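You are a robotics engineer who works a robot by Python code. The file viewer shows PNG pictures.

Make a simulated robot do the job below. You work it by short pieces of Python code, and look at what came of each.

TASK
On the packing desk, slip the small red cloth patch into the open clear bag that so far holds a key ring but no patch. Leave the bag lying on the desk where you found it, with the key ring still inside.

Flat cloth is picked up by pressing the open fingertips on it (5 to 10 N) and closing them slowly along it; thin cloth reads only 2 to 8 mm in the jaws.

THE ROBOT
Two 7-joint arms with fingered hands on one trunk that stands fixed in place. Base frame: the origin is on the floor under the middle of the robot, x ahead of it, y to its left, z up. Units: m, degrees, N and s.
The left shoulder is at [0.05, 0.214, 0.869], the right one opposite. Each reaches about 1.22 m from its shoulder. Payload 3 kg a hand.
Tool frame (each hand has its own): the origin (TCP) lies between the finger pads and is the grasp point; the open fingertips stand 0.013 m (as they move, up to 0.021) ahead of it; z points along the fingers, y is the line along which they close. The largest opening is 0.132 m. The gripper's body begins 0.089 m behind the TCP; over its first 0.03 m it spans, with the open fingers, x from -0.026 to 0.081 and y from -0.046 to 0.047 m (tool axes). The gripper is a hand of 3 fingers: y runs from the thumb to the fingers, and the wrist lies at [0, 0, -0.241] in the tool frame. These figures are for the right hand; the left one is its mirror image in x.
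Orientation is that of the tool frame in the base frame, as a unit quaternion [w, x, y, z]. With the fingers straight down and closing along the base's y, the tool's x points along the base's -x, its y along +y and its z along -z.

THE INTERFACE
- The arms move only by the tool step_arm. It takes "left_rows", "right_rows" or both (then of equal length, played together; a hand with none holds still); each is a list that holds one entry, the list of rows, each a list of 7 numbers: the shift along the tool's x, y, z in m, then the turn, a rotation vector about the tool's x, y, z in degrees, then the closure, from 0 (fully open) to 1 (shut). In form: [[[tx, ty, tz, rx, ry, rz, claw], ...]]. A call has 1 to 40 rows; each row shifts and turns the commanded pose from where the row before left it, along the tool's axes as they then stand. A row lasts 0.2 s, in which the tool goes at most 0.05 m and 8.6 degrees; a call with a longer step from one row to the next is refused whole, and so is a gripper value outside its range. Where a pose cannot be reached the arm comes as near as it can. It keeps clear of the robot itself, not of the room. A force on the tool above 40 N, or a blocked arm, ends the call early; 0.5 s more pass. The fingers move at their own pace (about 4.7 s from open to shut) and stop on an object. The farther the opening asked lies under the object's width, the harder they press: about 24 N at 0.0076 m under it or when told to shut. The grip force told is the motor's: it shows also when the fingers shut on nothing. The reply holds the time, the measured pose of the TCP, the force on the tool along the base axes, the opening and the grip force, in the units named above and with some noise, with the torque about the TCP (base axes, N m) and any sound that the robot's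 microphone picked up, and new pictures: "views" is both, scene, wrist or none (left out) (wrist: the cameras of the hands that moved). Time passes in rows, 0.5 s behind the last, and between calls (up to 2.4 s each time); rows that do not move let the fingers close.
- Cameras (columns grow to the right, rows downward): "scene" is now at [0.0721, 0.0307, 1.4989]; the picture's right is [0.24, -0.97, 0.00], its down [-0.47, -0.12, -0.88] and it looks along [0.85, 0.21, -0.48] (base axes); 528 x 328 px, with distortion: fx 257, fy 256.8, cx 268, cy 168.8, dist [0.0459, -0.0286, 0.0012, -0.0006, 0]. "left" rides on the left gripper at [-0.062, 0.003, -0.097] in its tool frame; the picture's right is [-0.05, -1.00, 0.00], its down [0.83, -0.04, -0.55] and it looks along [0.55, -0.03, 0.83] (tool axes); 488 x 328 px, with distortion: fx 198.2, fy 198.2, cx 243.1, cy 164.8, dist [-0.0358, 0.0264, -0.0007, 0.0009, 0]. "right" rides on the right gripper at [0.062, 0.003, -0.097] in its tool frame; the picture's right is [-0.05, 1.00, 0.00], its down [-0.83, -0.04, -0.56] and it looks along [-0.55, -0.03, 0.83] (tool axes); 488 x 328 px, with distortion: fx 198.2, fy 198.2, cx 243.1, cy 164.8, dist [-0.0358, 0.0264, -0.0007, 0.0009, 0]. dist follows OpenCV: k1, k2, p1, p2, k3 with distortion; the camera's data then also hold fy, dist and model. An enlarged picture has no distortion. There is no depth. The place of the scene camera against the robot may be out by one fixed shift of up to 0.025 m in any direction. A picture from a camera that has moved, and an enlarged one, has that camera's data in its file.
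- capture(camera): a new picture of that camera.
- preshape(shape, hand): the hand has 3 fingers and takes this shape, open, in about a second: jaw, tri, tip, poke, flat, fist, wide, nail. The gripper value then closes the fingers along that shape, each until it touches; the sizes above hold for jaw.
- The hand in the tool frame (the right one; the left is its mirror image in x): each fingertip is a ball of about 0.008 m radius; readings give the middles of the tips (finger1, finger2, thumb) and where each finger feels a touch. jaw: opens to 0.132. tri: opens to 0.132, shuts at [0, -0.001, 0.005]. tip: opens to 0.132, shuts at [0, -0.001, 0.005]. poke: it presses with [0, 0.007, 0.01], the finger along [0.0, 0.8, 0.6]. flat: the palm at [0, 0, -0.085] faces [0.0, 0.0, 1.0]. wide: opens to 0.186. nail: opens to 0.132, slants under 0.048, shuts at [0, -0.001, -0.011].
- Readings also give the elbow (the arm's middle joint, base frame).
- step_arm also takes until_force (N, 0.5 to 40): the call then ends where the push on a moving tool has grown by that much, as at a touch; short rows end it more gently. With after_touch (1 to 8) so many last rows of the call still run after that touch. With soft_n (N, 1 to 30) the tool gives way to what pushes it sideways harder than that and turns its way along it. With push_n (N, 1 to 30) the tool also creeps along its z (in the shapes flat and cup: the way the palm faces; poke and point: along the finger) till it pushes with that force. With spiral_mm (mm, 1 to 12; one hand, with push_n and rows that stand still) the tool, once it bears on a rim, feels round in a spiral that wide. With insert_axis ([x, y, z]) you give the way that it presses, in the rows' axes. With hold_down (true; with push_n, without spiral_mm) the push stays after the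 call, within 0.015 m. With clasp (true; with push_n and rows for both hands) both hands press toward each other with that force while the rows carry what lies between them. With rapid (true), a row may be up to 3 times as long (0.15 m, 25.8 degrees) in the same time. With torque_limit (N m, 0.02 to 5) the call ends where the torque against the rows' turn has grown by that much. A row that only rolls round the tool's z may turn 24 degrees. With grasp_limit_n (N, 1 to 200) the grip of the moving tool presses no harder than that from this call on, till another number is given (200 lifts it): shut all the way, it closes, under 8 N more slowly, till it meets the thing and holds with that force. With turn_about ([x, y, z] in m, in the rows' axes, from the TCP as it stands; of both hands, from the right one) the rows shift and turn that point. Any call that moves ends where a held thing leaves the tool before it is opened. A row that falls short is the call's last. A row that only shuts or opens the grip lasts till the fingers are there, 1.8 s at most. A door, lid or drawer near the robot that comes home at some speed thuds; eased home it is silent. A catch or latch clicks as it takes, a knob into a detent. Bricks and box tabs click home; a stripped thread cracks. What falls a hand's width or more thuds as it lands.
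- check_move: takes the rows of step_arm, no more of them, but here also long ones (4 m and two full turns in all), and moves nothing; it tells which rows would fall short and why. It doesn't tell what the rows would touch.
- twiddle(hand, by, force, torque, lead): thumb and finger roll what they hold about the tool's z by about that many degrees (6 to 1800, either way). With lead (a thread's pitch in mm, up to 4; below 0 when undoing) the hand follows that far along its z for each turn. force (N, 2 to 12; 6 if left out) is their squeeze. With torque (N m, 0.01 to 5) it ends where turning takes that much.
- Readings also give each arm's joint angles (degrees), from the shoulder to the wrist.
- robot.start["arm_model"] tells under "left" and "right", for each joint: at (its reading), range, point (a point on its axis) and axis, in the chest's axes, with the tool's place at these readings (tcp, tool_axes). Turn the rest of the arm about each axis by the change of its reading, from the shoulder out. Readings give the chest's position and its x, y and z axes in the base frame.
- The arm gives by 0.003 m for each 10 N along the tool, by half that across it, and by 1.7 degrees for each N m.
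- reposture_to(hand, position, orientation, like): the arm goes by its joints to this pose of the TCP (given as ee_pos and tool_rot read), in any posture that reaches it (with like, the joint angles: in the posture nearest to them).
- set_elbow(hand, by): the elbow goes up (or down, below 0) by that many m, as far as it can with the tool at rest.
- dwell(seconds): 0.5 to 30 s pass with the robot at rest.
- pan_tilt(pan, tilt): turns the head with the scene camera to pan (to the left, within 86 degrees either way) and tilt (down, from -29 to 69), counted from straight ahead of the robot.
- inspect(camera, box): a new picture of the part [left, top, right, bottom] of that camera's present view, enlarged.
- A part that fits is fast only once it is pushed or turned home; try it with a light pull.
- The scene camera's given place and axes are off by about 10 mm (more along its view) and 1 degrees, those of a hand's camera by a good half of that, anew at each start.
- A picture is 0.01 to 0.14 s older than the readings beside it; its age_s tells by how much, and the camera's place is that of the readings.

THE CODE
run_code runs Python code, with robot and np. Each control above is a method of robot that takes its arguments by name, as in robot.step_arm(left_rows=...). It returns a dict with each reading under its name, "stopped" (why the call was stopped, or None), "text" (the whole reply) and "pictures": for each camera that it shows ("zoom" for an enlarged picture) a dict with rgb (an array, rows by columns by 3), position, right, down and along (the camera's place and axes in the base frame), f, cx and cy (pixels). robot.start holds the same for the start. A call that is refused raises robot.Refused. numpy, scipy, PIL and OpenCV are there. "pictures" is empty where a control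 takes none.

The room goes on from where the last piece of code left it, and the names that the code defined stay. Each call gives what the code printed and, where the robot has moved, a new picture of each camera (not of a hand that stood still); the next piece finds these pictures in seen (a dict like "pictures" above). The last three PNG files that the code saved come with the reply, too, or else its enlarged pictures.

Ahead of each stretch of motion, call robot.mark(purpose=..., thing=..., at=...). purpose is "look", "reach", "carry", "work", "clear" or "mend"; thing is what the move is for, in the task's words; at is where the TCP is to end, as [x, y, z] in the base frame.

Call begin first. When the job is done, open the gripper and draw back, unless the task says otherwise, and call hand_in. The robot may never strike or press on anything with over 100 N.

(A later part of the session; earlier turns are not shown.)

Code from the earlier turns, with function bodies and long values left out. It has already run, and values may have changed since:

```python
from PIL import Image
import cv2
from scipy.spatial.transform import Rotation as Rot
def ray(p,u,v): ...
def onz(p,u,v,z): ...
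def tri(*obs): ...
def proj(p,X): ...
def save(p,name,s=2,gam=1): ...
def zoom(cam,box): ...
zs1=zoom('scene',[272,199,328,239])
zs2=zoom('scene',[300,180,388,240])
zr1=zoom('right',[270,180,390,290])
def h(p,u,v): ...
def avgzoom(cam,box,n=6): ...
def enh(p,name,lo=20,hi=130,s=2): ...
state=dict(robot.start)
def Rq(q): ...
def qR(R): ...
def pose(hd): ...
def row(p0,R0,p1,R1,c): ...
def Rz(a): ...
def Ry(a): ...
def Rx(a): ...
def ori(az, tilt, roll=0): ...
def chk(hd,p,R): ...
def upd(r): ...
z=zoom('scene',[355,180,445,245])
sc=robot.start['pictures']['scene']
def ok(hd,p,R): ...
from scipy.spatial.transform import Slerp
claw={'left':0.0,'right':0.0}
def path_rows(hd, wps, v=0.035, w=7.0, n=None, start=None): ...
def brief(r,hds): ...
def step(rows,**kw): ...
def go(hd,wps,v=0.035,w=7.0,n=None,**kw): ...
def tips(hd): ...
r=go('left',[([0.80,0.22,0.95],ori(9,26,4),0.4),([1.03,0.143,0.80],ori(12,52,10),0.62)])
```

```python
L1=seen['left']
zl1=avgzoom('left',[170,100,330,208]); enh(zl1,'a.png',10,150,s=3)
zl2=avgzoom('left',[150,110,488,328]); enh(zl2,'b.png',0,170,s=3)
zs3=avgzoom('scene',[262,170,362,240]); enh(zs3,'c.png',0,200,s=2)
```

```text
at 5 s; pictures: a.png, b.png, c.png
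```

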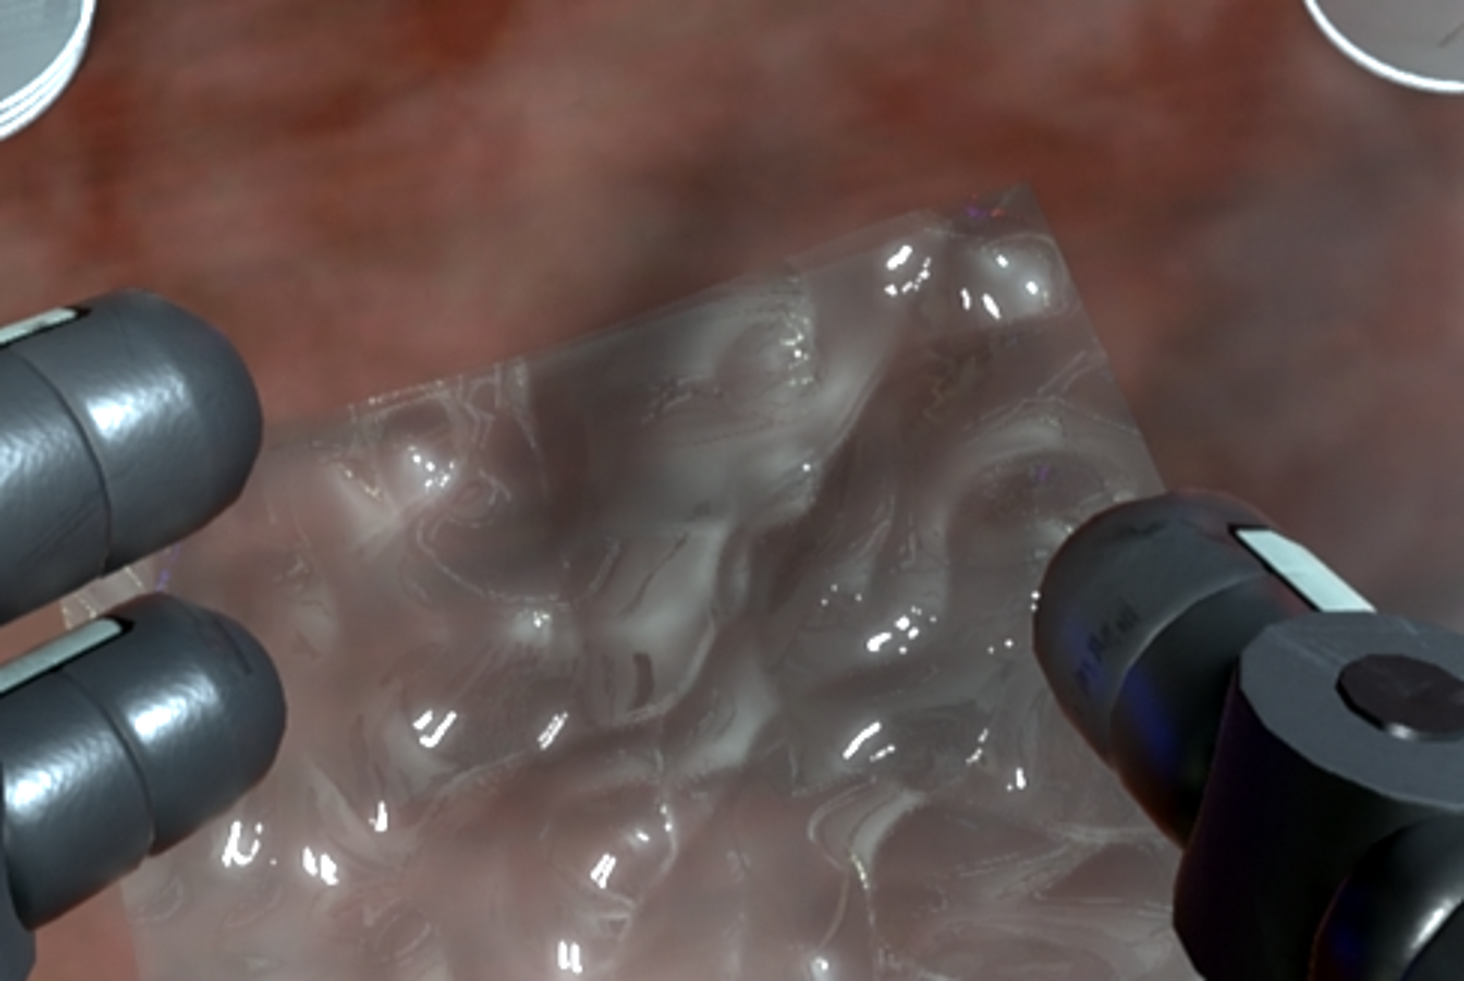

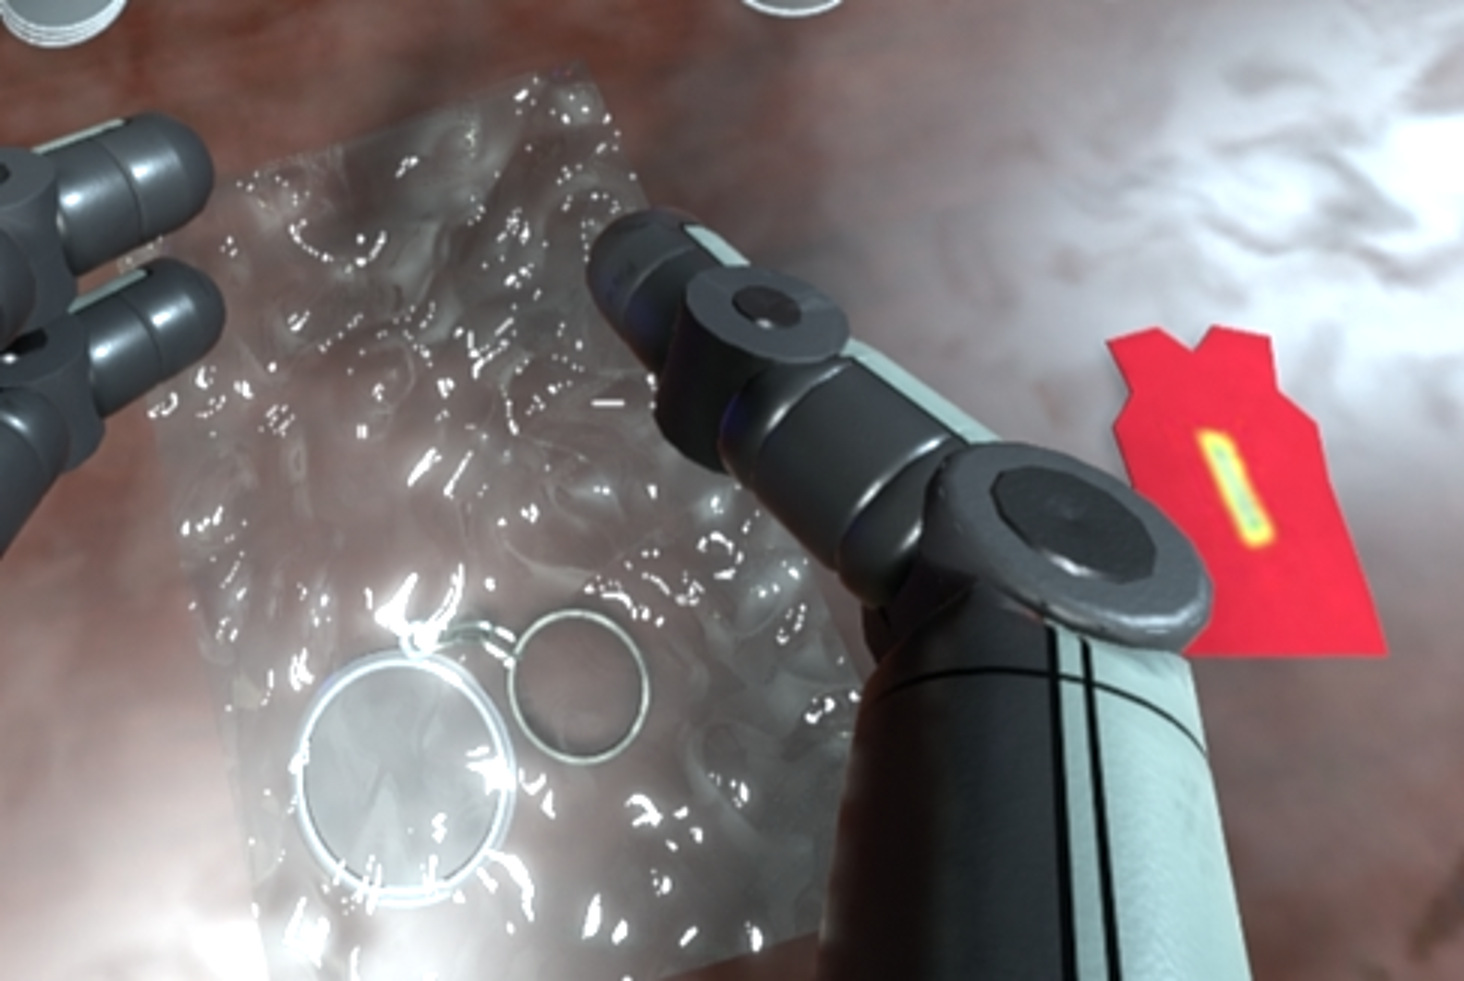

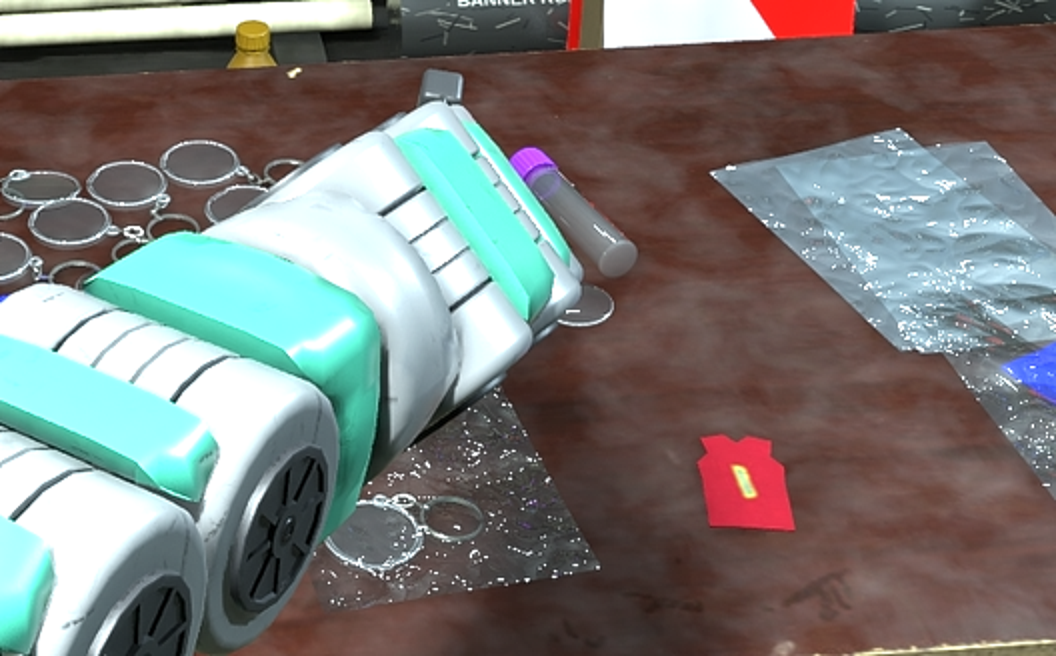

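```python
def t3(p,u,v): return (p,u/3,v/3)
obs={'bagFR':[t3(zl1,1028,180),h(zr1,564,362),h(zs1,622,97)],
'pNR':[t3(zl2,1388,656),h(zr1,273,152),h(zs2,492,511)],
'pFL':[t3(zl2,1105,341),h(zr1,342,255),h(zs2,382,401)],
'pFR':[t3(zl2,1271,337),h(zr1,265,259),h(zs2,464,404)],
'plabel':[t3(zl2,1236,488),h(zr1,311,206),h(zs2,431,453)],
'disc':[(L1,329.5,95.5),h(zr1,427,398),h(zs2,235,245)],
'keydisc':[t3(zl2,405,777),h(zs1,452,460)],
'ring':[t3(zl2,579,687),h(zs1,590,432)]}
for k,o in obs.items():
    X,e=tri(*o[:2]); X2,e2=tri(o[0],o[-1]); print(k,X.round(4),e,X2.round(4),e2, onz(*o[0],0.73).round(4))
for k,uv in {'mid':(530,355),'m2':(280,435),'FL':(62,590),'FR':(1028,180)}.items(): print(k,onz(*t3(zl1,*uv),0.733).round(4))
# left camera check against own fingertips
for T in tips('left'): print(proj(zl1,T)*3)
```

```text
bagFR [1.1173 0.1147 0.7088] [0.0042, 0.0042] [1.1015 0.109  0.7328] [0.0095, 0.0095] [1.1006 0.1182 0.73  ]
pNR [ 0.9969 -0.054   0.7041] [0.0032, 0.0032] [ 0.9996 -0.0597  0.7102] [0.0117, 0.0117] [ 0.9945 -0.0286  0.73  ]
pFL [ 1.057  -0.0083  0.7035] [0.0041, 0.0041] [ 1.0583 -0.0129  0.7112] [0.0121, 0.0121] [1.0459 0.0121 0.73  ]
pFR [ 1.0619 -0.0426  0.704 ] [0.004, 0.004] [ 1.0645 -0.0479  0.7101] [0.0123, 0.0123] [ 1.0502 -0.0179  0.73  ]
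plabel [ 1.0268 -0.0304  0.7044] [0.0035, 0.0035] [ 1.0288 -0.0347  0.7117] [0.0114, 0.0114] [ 1.0203 -0.008   0.73  ]
disc [1.1591 0.0618 0.7025] [0.0043, 0.0043] [1.1551 0.0574 0.7131] [0.0113, 0.0113] [1.1329 0.0728 0.73  ]
keydisc [0.9472 0.1325 0.7227] [0.0066, 0.0066] [0.9472 0.1325 0.7227] [0.0066, 0.0066] [0.9487 0.1387 0.73  ]
ring [0.9681 0.0995 0.7202] [0.0081, 0.0081] [0.9681 0.0995 0.7202] [0.0081, 0.0081] [0.9684 0.1086 0.73  ]
mid [1.0727 0.1701 0.733 ]
m2 [1.0606 0.1961 0.733 ]
FL [1.0405 0.2164 0.733 ]
FR [1.0988 0.1183 0.733 ]
[128.53525547 322.71421276]
[167.09905542 626.48943294]
[1160.75269341  549.55232217]
at 5 s; pictures: none, as the robot has not moved
```

```python
zsl=zoom('scene',[170,165,270,235]); zsr=zoom('scene',[355,180,445,245])
zra=avgzoom('right',[70,120,190,200],3); enh(zra,'a.png',0,110)
zrb=avgzoom('right',[310,110,430,190],3); enh(zrb,'b.png',0,110)
```

```text
at 5 s; pictures: a.png, b.png
```

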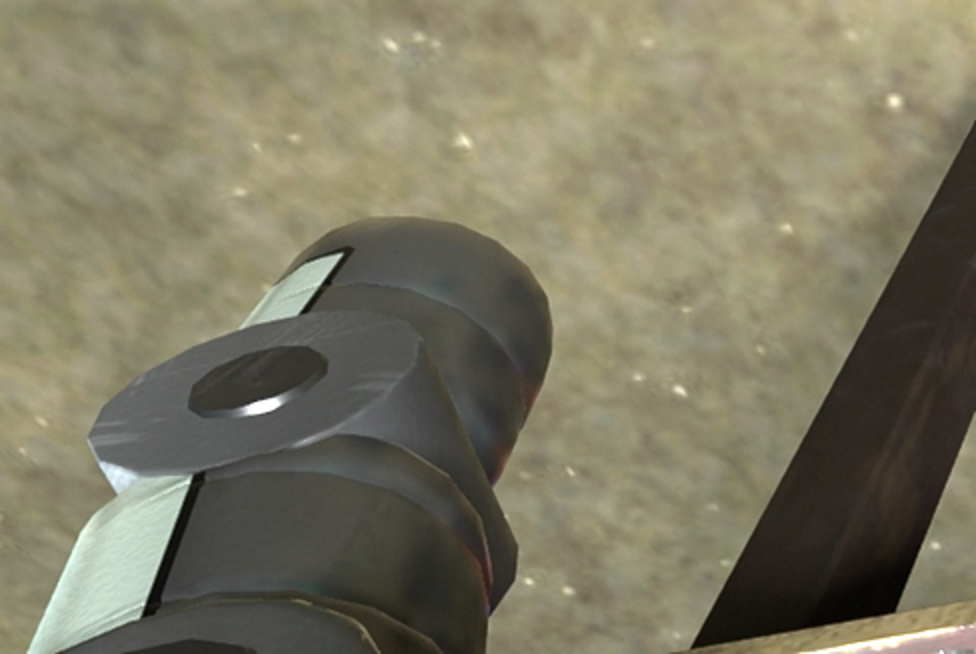

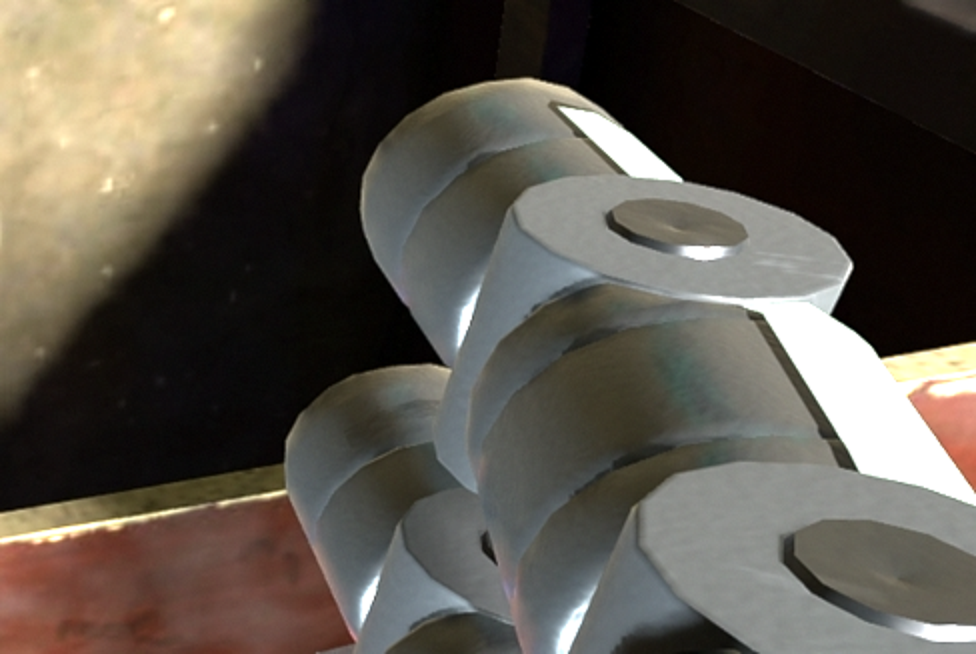

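```python
from scipy.optimize import least_squares
def corr(p,c):
    B=np.stack([p['right'],p['down'],p['along']],1); B2=B@Rot.from_rotvec(c[3:6]).as_matrix()
    q=dict(p); q['position']=np.array(p['position'])+B@c[:3]; q['right'],q['down'],q['along']=B2.T; return q
def tips0(hd):
    s=robot.start; return np.array(s[hd+'_ee_pos'])+np.array(s[hd+'_fingertips'])@Rq(s[hd+'_tool_rot']).T
TL0,TR0,TL1=tips0('left'),tips0('right'),tips('left')
known=[('scene',h(zsl,307,533),TL0[1],.003),('scene',h(zsl,783,532),TL0[2],.003),('scene',h(zsr,308,532),TR0[0],.003),('scene',h(zsr,287,478),TR0[1],.003),('scene',h(zsr,830,532),TR0[2],.003),
('left',t3(zl1,135,415),TL1[0],.008),('left',t3(zl1,172,708),TL1[1],.008),('left',t3(zl1,1170,622),TL1[2],.008),
('right',h(zra,400,337),TR0[2],.008),('right',h(zrb,503,197),TR0[0],.008),('right',h(zrb,408,465),TR0[1],.008)]
pts={'bagFR':([('left',obs['bagFR'][0]),('right',obs['bagFR'][1]),('scene',obs['bagFR'][2])],0.005,0.004)}
for k in ['pNR','pFL','pFR','plabel','disc']: pts[k]=(list(zip(['left','right','scene'],obs[k])),0.002,0.0007)
for k in ['keydisc','ring']: pts[k]=(list(zip(['left','scene'],obs[k])),0.006,0.003)
pts['pNL']=([('scene',h(zs2,392,505)),('right',h(zr1,369,149))],0.002,0.0007)
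pts['bagNR']=([('scene',h(zs1,853,520)),('right',h(zr1,527,82))],0.004,0.003)
pts['bagFL']=([('scene',h(zs1,195,156))],0.005,0.003)
pts['bagNL']=([('scene',h(zs1,366,598))],0.003,0.003)
pts['stack']=([('scene',h(zs2,391,93)),('right',h(zr1,234,548)),('left',(L1,380,8))],0.002,0.003)
cams=['scene','left','right']
def solve():
    global cal,Zd,PT
    names=list(pts)
    def res(x):
        C={c:x[6*i:6*i+6] for i,c in enumerate(cams)}; out=[]
        for c in cams:
            out+=list(C[c][:3]/(0.018 if c=='scene' else 0.005))+list(C[c][3:]/np.radians(0.8 if c=='scene' else 0.45))
        def e(c,o,X,s):
            q=corr(o[0],C[c]); return list((proj(q,X)-np.array(o[1:]))/q['f']/s)
        for c,o,X,s in known: out+=e(c,o,X,s)
        for i,k in enumerate(names):
            X=x[19+3*i:22+3*i]
            for c,o in pts[k][0]: out+=e(c,o,X,0.0007 if c=='scene' else 0.003)
            out.append((X[2]-x[18]-pts[k][1])/pts[k][2])
        if 'Zprior' in globals(): out.append((x[18]-Zprior)/0.001)
        return np.array(out)
    x0=np.r_[np.zeros(18),0.715,np.concatenate([onz(*pts[k][0][0][1],0.715) for k in names])]
    s=least_squares(res,x0); x=s.x
    cal={c:x[6*i:6*i+6] for i,c in enumerate(cams)}; Zd=x[18]; PT={k:x[19+3*i:22+3*i] for i,k in enumerate(names)}
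    print('cost',s.cost,'Zd',Zd,np.sqrt(np.linalg.inv(s.jac.T@s.jac)[18,18]))
    for c in cams: print(c,cal[c][:3].round(4),np.degrees(cal[c][3:]).round(2))
    for k in names: print(k,PT[k].round(4))
solve()
for k,uv in {'mid':(530,355),'m2':(280,435),'FL':(62,590),'FR':(1028,180)}.items(): print(k,onz(*t3(corr(zl1,cal['left']),*uv),Zd+0.005).round(4))
```

```text
cost 7.765703042034741 Zd 0.6991017841053752 0.0020219355045300587
scene [ 0.002   0.0159 -0.0112] [ 0.44 -0.72  1.1 ]
left [-0.0006 -0.005  -0.0001] [0.2  0.11 0.17]
right [-0.0003 -0.0003 -0.0006] [ 0.24  0.03 -0.4 ]
bagFR [1.1223 0.1171 0.7041]
pNR [ 0.9991 -0.0543  0.7009]
pFL [ 1.0598 -0.0073  0.7009]
pFR [ 1.0647 -0.042   0.7013]
plabel [ 1.0293 -0.0298  0.7014]
disc [1.1619 0.0637 0.701 ]
keydisc [0.9472 0.1416 0.7048]
ring [0.9694 0.1068 0.7027]
pNL [ 0.9931 -0.0143  0.7011]
bagNR [0.9463 0.0341 0.7057]
bagFL [1.0653 0.2383 0.7041]
bagNL [0.892  0.1558 0.7021]
stack [ 1.3106 -0.0025  0.7006]
mid [1.092  0.1783 0.7041]
m2 [1.0778 0.2089 0.7041]
FL [1.0543 0.2327 0.7041]
FR [1.1224 0.1173 0.7041]
at 5 s; pictures: none, as the robot has not moved
```

```python
ub=np.array([np.cos(np.radians(25.4)),np.sin(np.radians(25.4)),0]); vb=np.array([-ub[1],ub[0],0])
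M=np.array([1.093,0.178,0.711])
for d in (0.02,0.035):
  for az in (0,8,15,22):
    for t in (46,50,54,58,62,66,70):
        if ok('left',M-ub*(d+0.004),ori(az,t,15)): print('L',d,az,t);break
for P in ([1.0,-0.034,0.711],[1.025,-0.03,0.711]):
  for az in (-10,0,10,25,40):
    for t in (36,40,44,48,52,56,60):
        if ok('right',P,ori(az,t,-15)): print('R',P,az,t);break
```

```text
L 0.02 0 50
L 0.02 8 54
L 0.02 15 58
L 0.02 22 70
L 0.035 0 46
L 0.035 8 46
L 0.035 15 50
L 0.035 22 58
R [1.0, -0.034, 0.711] -10 40
R [1.0, -0.034, 0.711] 0 36
R [1.0, -0.034, 0.711] 10 36
R [1.0, -0.034, 0.711] 25 36
R [1.0, -0.034, 0.711] 40 44
R [1.025, -0.03, 0.711] -10 48
R [1.025, -0.03, 0.711] 0 44
R [1.025, -0.03, 0.711] 10 40
R [1.025, -0.03, 0.711] 25 44
R [1.025, -0.03, 0.711] 40 56
at 5 s; pictures: scene
```

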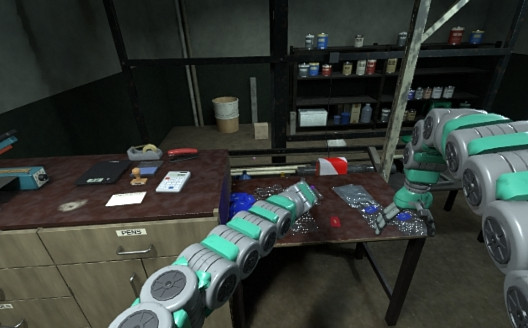

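```python
from scipy.optimize import brentq
rf,rt=0.0078,0.0087
def pinch_pose(mid,az,tilt,w,flip=False):
    # mid: point on the surface between the thumb's and the lower finger's contact
    sx=-1 if flip else 1
    F=np.array([sx*0.0113,w/2+0.0087,0.0047]); T=np.array([0.0005,-(w/2+0.0085),0.0042])
    b=180 if flip else 0
    g=lambda ph:(ori(az,tilt,b+ph)@(F-T))[2]-rf+rt
    ph=brentq(g,-50,50); R=ori(az,tilt,b+ph)
    return np.array(mid)+[0,0,(rf+rt)/2]-R@(F+T)/2,R
cw=lambda w:float(np.clip(1-w/0.132,0,1))
G=np.array([1.093,0.178,0.70])-ub*0.028
print(G)
p,R=pinch_pose(G+[0,0,0.016],12,54,0.0505)
print(ok('left',*pinch_pose(G-[0,0,0.004],12,54,0.0505)),ok('left',*pinch_pose(G-[0,0,0.004],12,54,0.0)))
robot.mark(purpose='reach',thing='top sheet of the open bag, at its mouth',at=[float(x) for x in p-[0,0,0.013]])
r=go('left',[(p+[-0.005,0,0.02],R,0.62),(p,R,0.62)],v=0.018)
if r:
    r=go('left',[(p-[0,0,0.022],R,0.62)],n=28,until_force=2.5)
    print(r['text']); print(tips('left'))
```

```text
[1.06770661 0.16598982 0.7       ]
True True
t 6.9 stopped None
left {'ee_pos': [1.0679, 0.1668, 0.7311], 'tool_rot': [0.45, -0.024, 0.889, 0.082], 'force': [-0.9, -0.7, 0.2], 'torque': [0.04, 0.02, 0.0], 'width': 0.0505, 'finger_force': 0.0, 'shape': 'tip', 'fingertips': [[-0.0116, 0.0342, 0.0053], [0.0113, 0.034, 0.0047], [0.0009, -0.0336, 0.0042]], 'joint angles': [2.3, 34.0, -6.8, -0.3, -39.2, 11.0, 127.1], "joints allow a turn about the tool's z of": [300.0, -50.0]}
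t 11.3 stopped stopped in row 19 (left hand): the force on the tool changed by as much as was asked; the commanded pose now lies on the row's line, as far along as the tool got
left {'ee_pos': [1.0695, 0.1654, 0.7192], 'tool_rot': [0.448, -0.03, 0.89, 0.081], 'force': [1.1, 0.1, 0.7], 'torque': [0.06, -0.01, 0.0], 'width': 0.0503, 'finger_force': 0.1, 'shape': 'tip', 'fingertips': [[-0.0116, 0.0342, 0.0053], [0.0117, 0.0336, 0.0048], [0.0009, -0.0336, 0.0042]], 'touch': [None, [0.0154, 0.0328, 0.0145], None], 'joint angles': [-4.8, 34.1, -2.0, -0.1, -35.3, 10.2, 124.8], "joints allow a turn about the tool's z of": [300.0, -60.0]}
stopped in row 19 (left hand) the force on the tool changed by as much as was asked; the commanded pose now lies on the row's line, as far along as the tool got
clock: 11.3
left_ee_pos: [1.0695, 0.1654, 0.7192]
left_tool_rot: [0.448, -0.03, 0.89, 0.081]
left_force: [1.1, 0.1, 0.7]
left_torque: [0.06, -0.01, 0.0]
left_width: 0.0503
left_finger_force: 0.1
left_shape: tip
left_fingertips: [[-0.0116, 0.0342, 0.0053], [0.0117, 0.0336, 0.0048], [0.0009, -0.0336, 0.0042]]
left_touch: [-, [0.0154, 0.0328, 0.0145], -]
left_joint angles: [-4.8, 34.1, -2.0, -0.1, -35.3, 10.2, 124.8]
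left_elbow: [0.6025, 0.1413, 0.951]
right_ee_pos: [0.7173, -0.2059, 0.9571]
right_tool_rot: [0.0, -0.068, 0.998, 0.0]
right_force: [0.0, 0.3, -0.8]
right_torque: [0.01, -0.04, 0.0]
right_width: 0.1318
right_finger_force: 0.0
right_shape: jaw
right_fingertips: [[0.012, 0.0736, 0.0046], [-0.012, 0.0737, 0.005], [-0.0005, -0.0745, 0.004]]
right_joint angles: [13.1, 15.0, -9.8, 12.2, 13.7, 28.2, -98.1]
right_elbow: [0.4783, -0.2023, 1.3184]
left joints allow a turn about the tool's z of: [300.0, -60.0]
chest position: [-0.0004, 0.0002, 0.9531]
chest axes: [[1.0, 0.0, 0.0], [0.0, 1.0, 0.0], [0.0, 0.0, 1.0]]
head pan, tilt: [14.1, 29.0]
stopped in row 19 (left hand): the force on the tool changed by as much as was asked; the commanded pose now lies on the row's line, as far along as the tool got
[[1.0763 0.1998 0.7294]
 [1.0621 0.1995 0.7109]
 [1.0765 0.133  0.7121]]
at 11 s; pictures: scene, left
```

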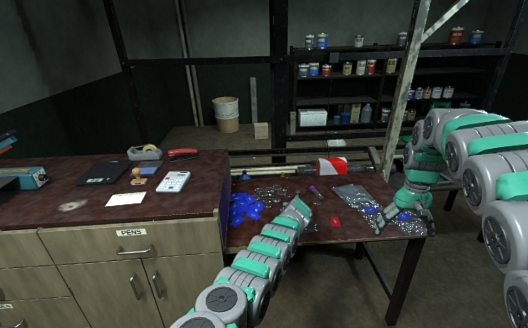

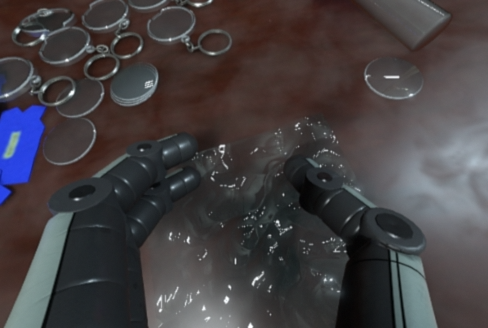

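```python
robot.mark(purpose='work',thing='pinch the top sheet of the bag',at=[1.068,0.166,0.717])
p0,R0=pose('left')
d=R0.T@np.array([0,0,-0.001])
rows=[[*d,0,0,0,0.62]]*2+[[0,0,0,0,0,0,0.62]]*3
r=step({'left':[[float(x) for x in a] for a in rows]})
print(tips('left'))
z=avgzoom('left',[140,90,360,240],3); enh(z,'a.png',0,150,s=3)
```

```text
t 12.5 stopped None
left {'ee_pos': [1.0697, 0.1654, 0.7188], 'tool_rot': [0.448, -0.026, 0.89, 0.081], 'force': [-0.6, 0.3, 5.2], 'mean force': [-0.31, 0.15, 5.06], 'torque': [0.19, 0.08, 0.04], 'width': 0.0509, 'finger_force': 0.0, 'shape': 'tip', 'fingertips': [[-0.0116, 0.0342, 0.0053], [0.0117, 0.0336, 0.0048], [0.0009, -0.0336, 0.0042]], 'touch': [None, [0.0154, 0.0328, 0.0146], None], 'joint angles': [-4.9, 34.2, -1.9, -0.2, -35.5, 10.2, 124.7], "joints allow a turn about the tool's z of": [290.0, -60.0]}
[[1.0768 0.1997 0.7291]
 [1.0625 0.1996 0.7107]
 [1.0765 0.133  0.7116]]
at 13 s; pictures: scene, a.png
```

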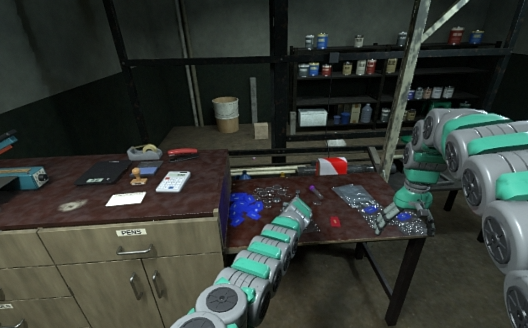

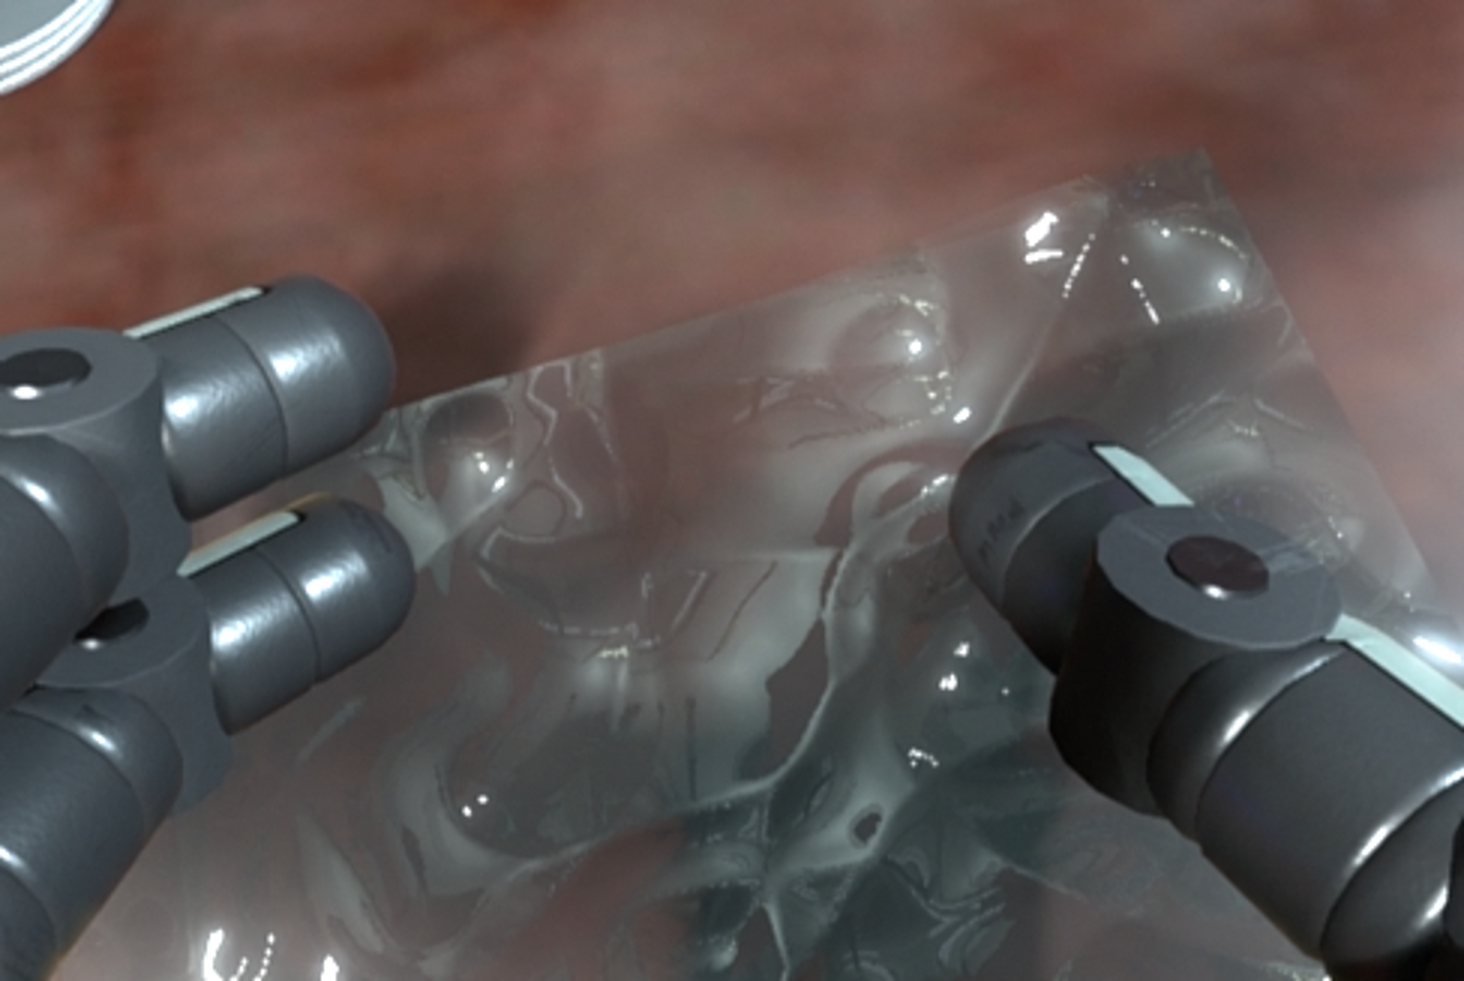

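```python
rf,rt=0.0086,0.009
def close_rows(az,tilt,w0,w1,n,dz=0,flip=False):
    ws=np.linspace(w0,w1,n+1); ps=[pinch_pose([0,0,-dz*i/n],az,tilt,max(w,0.003),flip) for i,w in enumerate(ws)]
    return [row(*ps[i],*ps[i+1],cw(ws[i+1])) for i in range(n)]
def still(c,n): return [[0.,0.,0.,0.,0.,0.,float(c)] for _ in range(n)]
d=pose('left')[1].T@np.array([0,0,-0.0005])
rows=[[*map(float,d),0,0,0.9,0.62]]+still(0.62,1)+close_rows(12,54,0.0502,0.030,6)
rows+=still(rows[-1][6],3)
r=step({'left':rows}); print(tips('left'))
z=avgzoom('left',[140,90,360,240],3); enh(z,'a.png',0,150,s=3)
```

```text
t 15.3 stopped stopped in row 11 (left hand): the held thing left the tool; the commanded pose is now the measured one
left {'ee_pos': [1.0682, 0.1628, 0.717], 'tool_rot': [0.447, 0.007, 0.889, 0.098], 'force': [-0.7, 0.1, 1.7], 'mean force': [0.72, 0.42, 5.12], 'torque': [0.0, -0.05, -0.01], 'width': 0.0296, 'finger_force': 0.1, 'shape': 'tip', 'fingertips': [[-0.0118, 0.0231, 0.0059], [0.0122, 0.026, 0.0067], [-0.0005, -0.024, 0.0039]], 'touch': [None, [0.0158, 0.0259, 0.0163], [0.005, -0.0269, 0.0137]], 'joint angles': [-4.5, 34.0, -2.3, 0.1, -36.7, 10.0, 121.7], "joints allow a turn about the tool's z of": [290.0, -60.0]}
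stopped in row 11 (left hand) the held thing left the tool; the commanded pose is now the measured one
[[1.0782 0.1853 0.7271]
 [1.0643 0.1906 0.7081]
 [1.0734 0.1399 0.7108]]
at 15 s; pictures: scene, left, a.png
```

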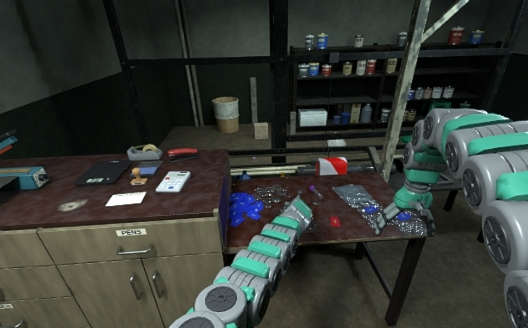

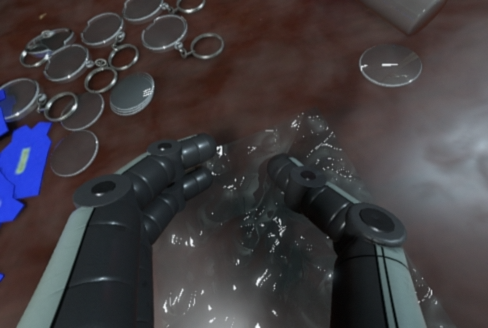

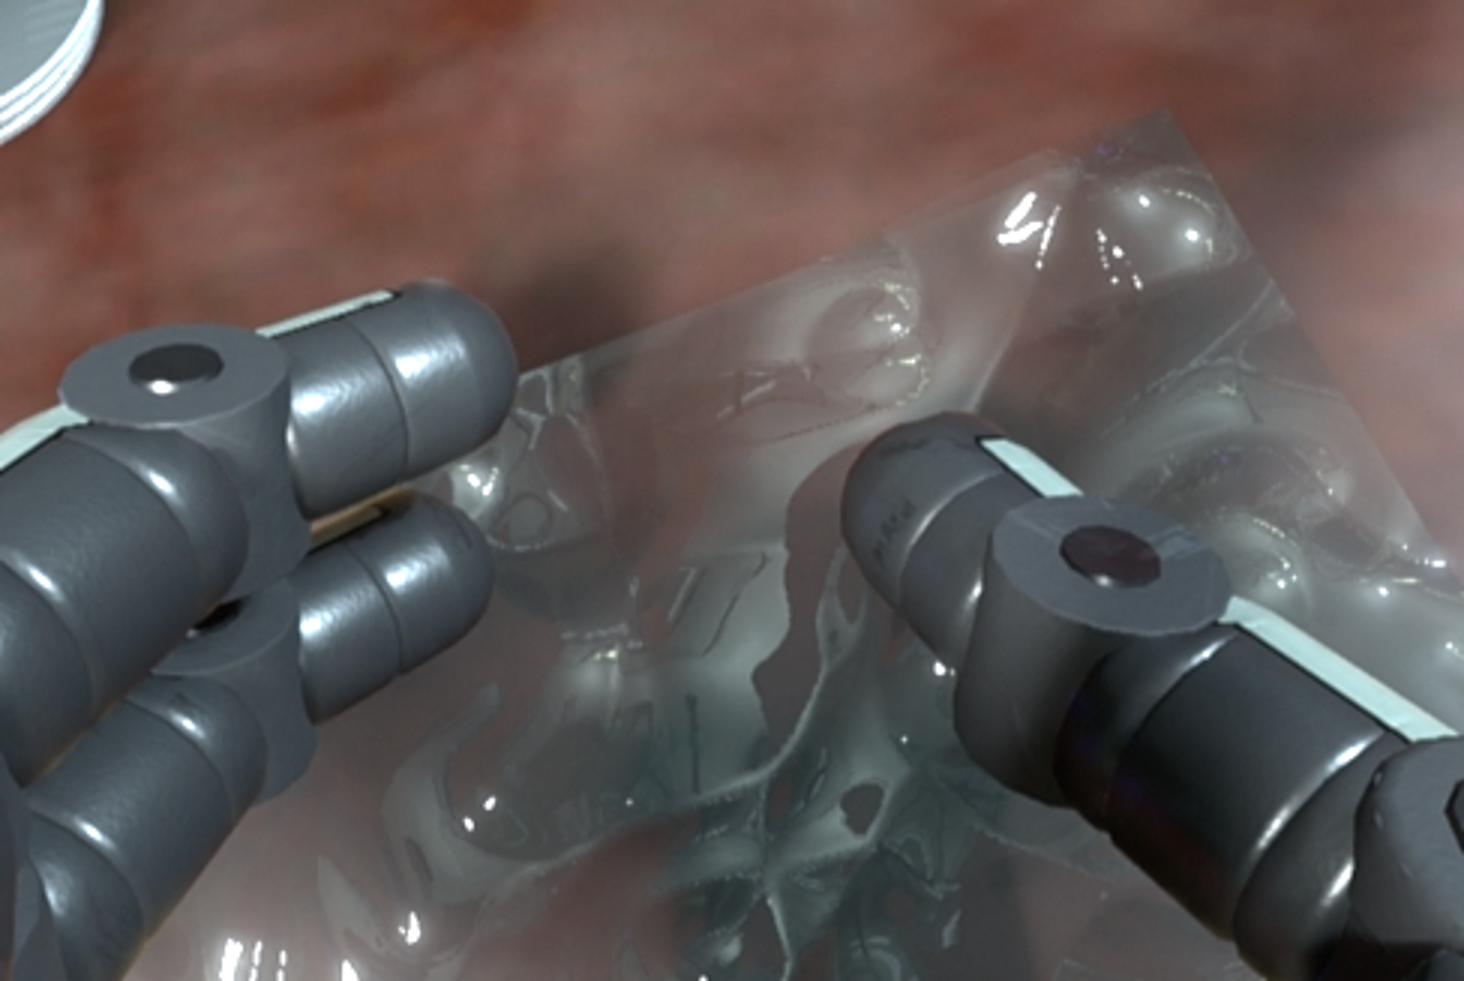

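```python
def rect(p,cam,zp,x0,x1,y0,y1,res=0.0003,lo=0,hi=150):
    q=corr(p,cal[cam]); xs=np.arange(x1,x0,-res); ys=np.arange(y1,y0,-res)
    X,Y=np.meshgrid(xs,ys,indexing='ij'); P=np.stack([X,Y,np.full_like(X,zp)],-1)
    uv=proj(q,P); a=p.get('avg',p['rgb']).astype(np.float32)
    im=cv2.remap(a,uv[0].astype(np.float32),uv[1].astype(np.float32),cv2.INTER_CUBIC)
    return (np.clip((im-lo)/(hi-lo),0,1)*255).astype(np.uint8)
zl3=z
a=rect(zl1,'left',0.704,1.02,1.14,0.09,0.24,0.0002); b=rect(zl3,'left',0.704,1.02,1.14,0.09,0.24,0.0002)
Image.fromarray(np.hstack([a,b])).save('a.png')
z=avgzoom('right',[320,185,400,265],4); enh(z,'b.png',0,110,s=3)
z=avgzoom('scene',[280,190,340,240],4); enh(z,'c.png',0,150,s=3)
```

```text
at 15 s; pictures: a.png, b.png, c.png
```

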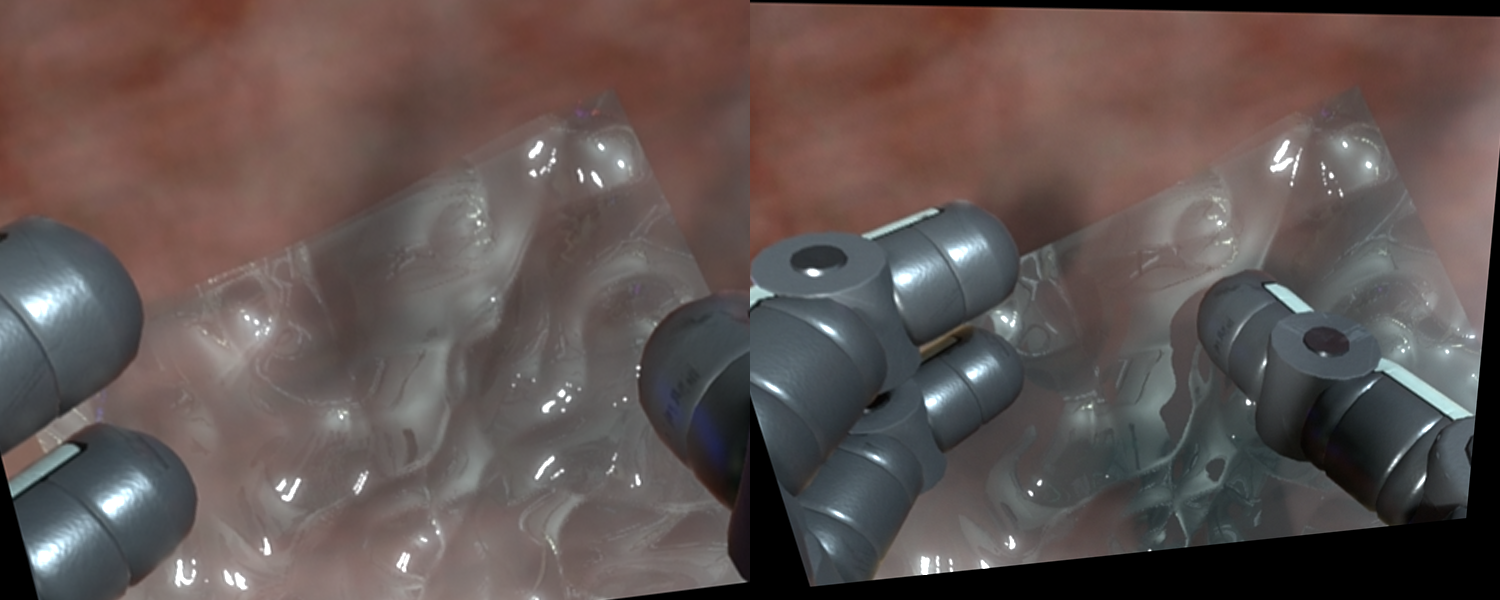

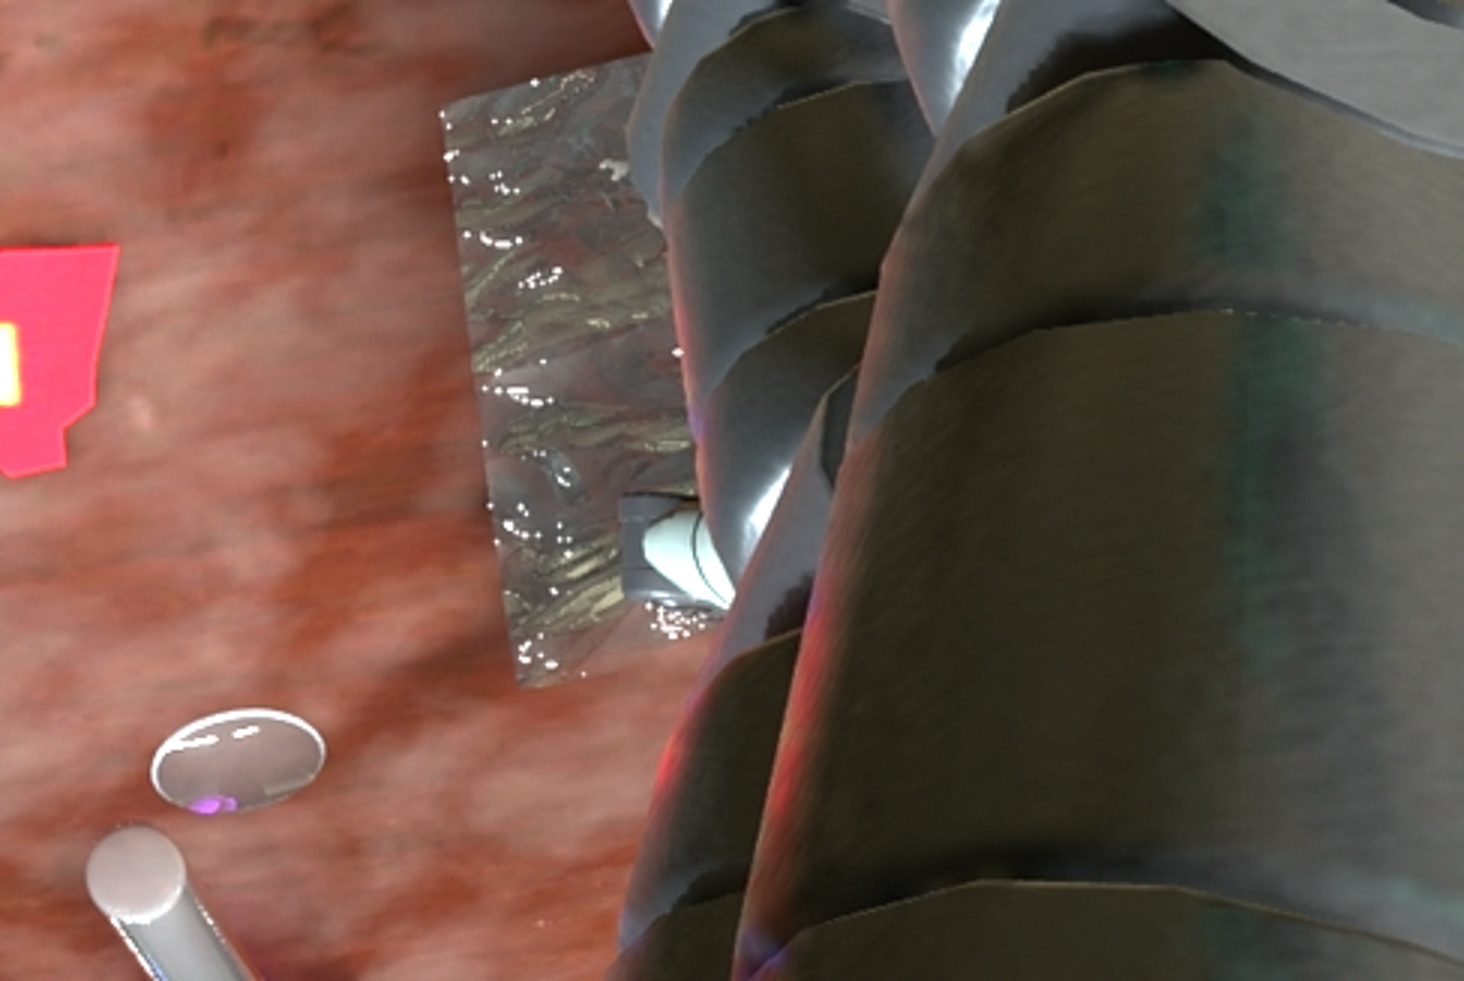

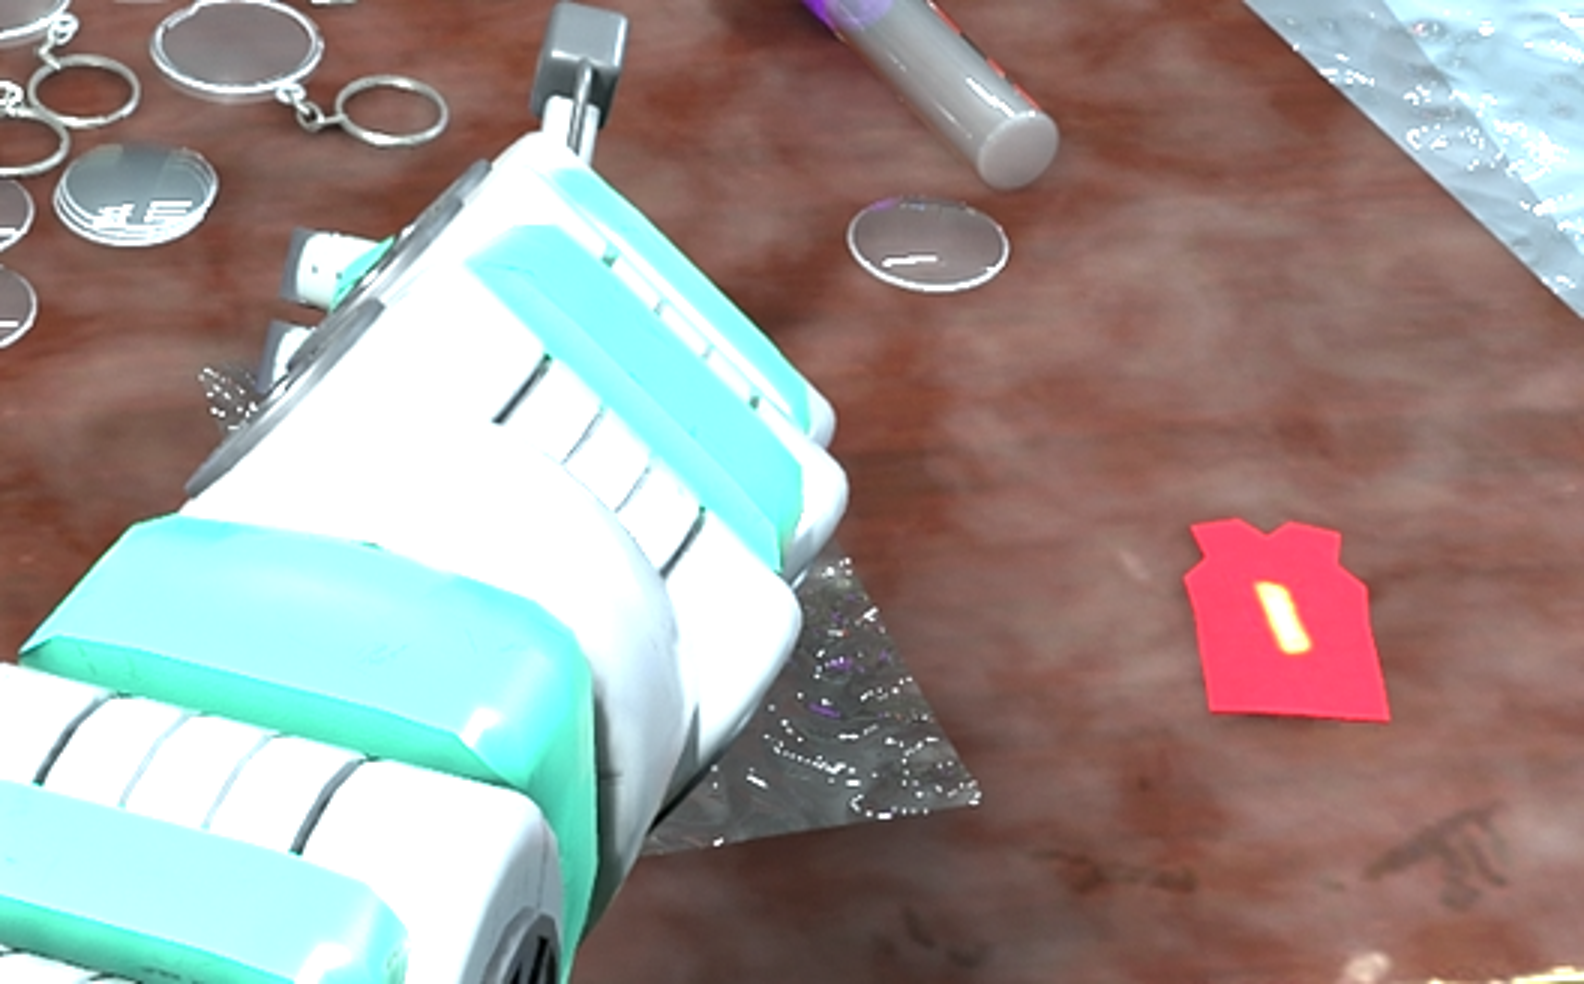

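```python
def intool(hd,p,u,v,x):
    o,d=ray(corr(p,cal[hd]),u,v); P,R=pose(hd); o=R.T@(o-P); d=R.T@d
    return o+d*(x-o[0])/d[0]
print('f1 tip',intool('left',zl3,425/3,368/3,-0.0118).round(4),'knuckle',intool('left',zl3,175/3,372/3,-0.0118-0.009).round(4))
print('th tip',intool('left',zl3,938/3,510/3,-0.0005).round(4),'knuckle',intool('left',zl3,1110/3,562/3,-0.0005-0.0105).round(4))
Lf=seen['left']
print('f1 mid',intool('left',Lf,103,189,-0.0118-0.010).round(4),'th mid',intool('left',Lf,375,223,-0.0005-0.0115).round(4))
print('R f1 tip',intool('right',zrb,503/2,197/2,0.012).round(4),'knuckle',intool('right',zrb,680/2,237/2,0.021).round(4))
print('R th tip',intool('right',zra,400/2,337/2,0).round(4),'knuckle',intool('right',zra,255/2,392/2,0.010).round(4))
z=avgzoom('scene',[368,215,392,240],4); enh(z,'a.png',0,200,s=2)
z=avgzoom('scene',[415,215,439,240],4); enh(z,'b.png',0,200,s=2)
```

```text
f1 tip [-0.0118  0.0245  0.0058] knuckle [-0.0208  0.0388 -0.0128]
th tip [-0.0005 -0.0225  0.0033] knuckle [-0.011  -0.0301 -0.0182]
f1 mid [-0.0218  0.0487 -0.0447] th mid [-0.012  -0.0466 -0.0471]
R f1 tip [0.012  0.0723 0.003 ] knuckle [ 0.021   0.0658 -0.0209]
R th tip [ 0.     -0.0744  0.0038] knuckle [ 0.01   -0.0672 -0.0185]
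at 15 s; pictures: a.png, b.png
```

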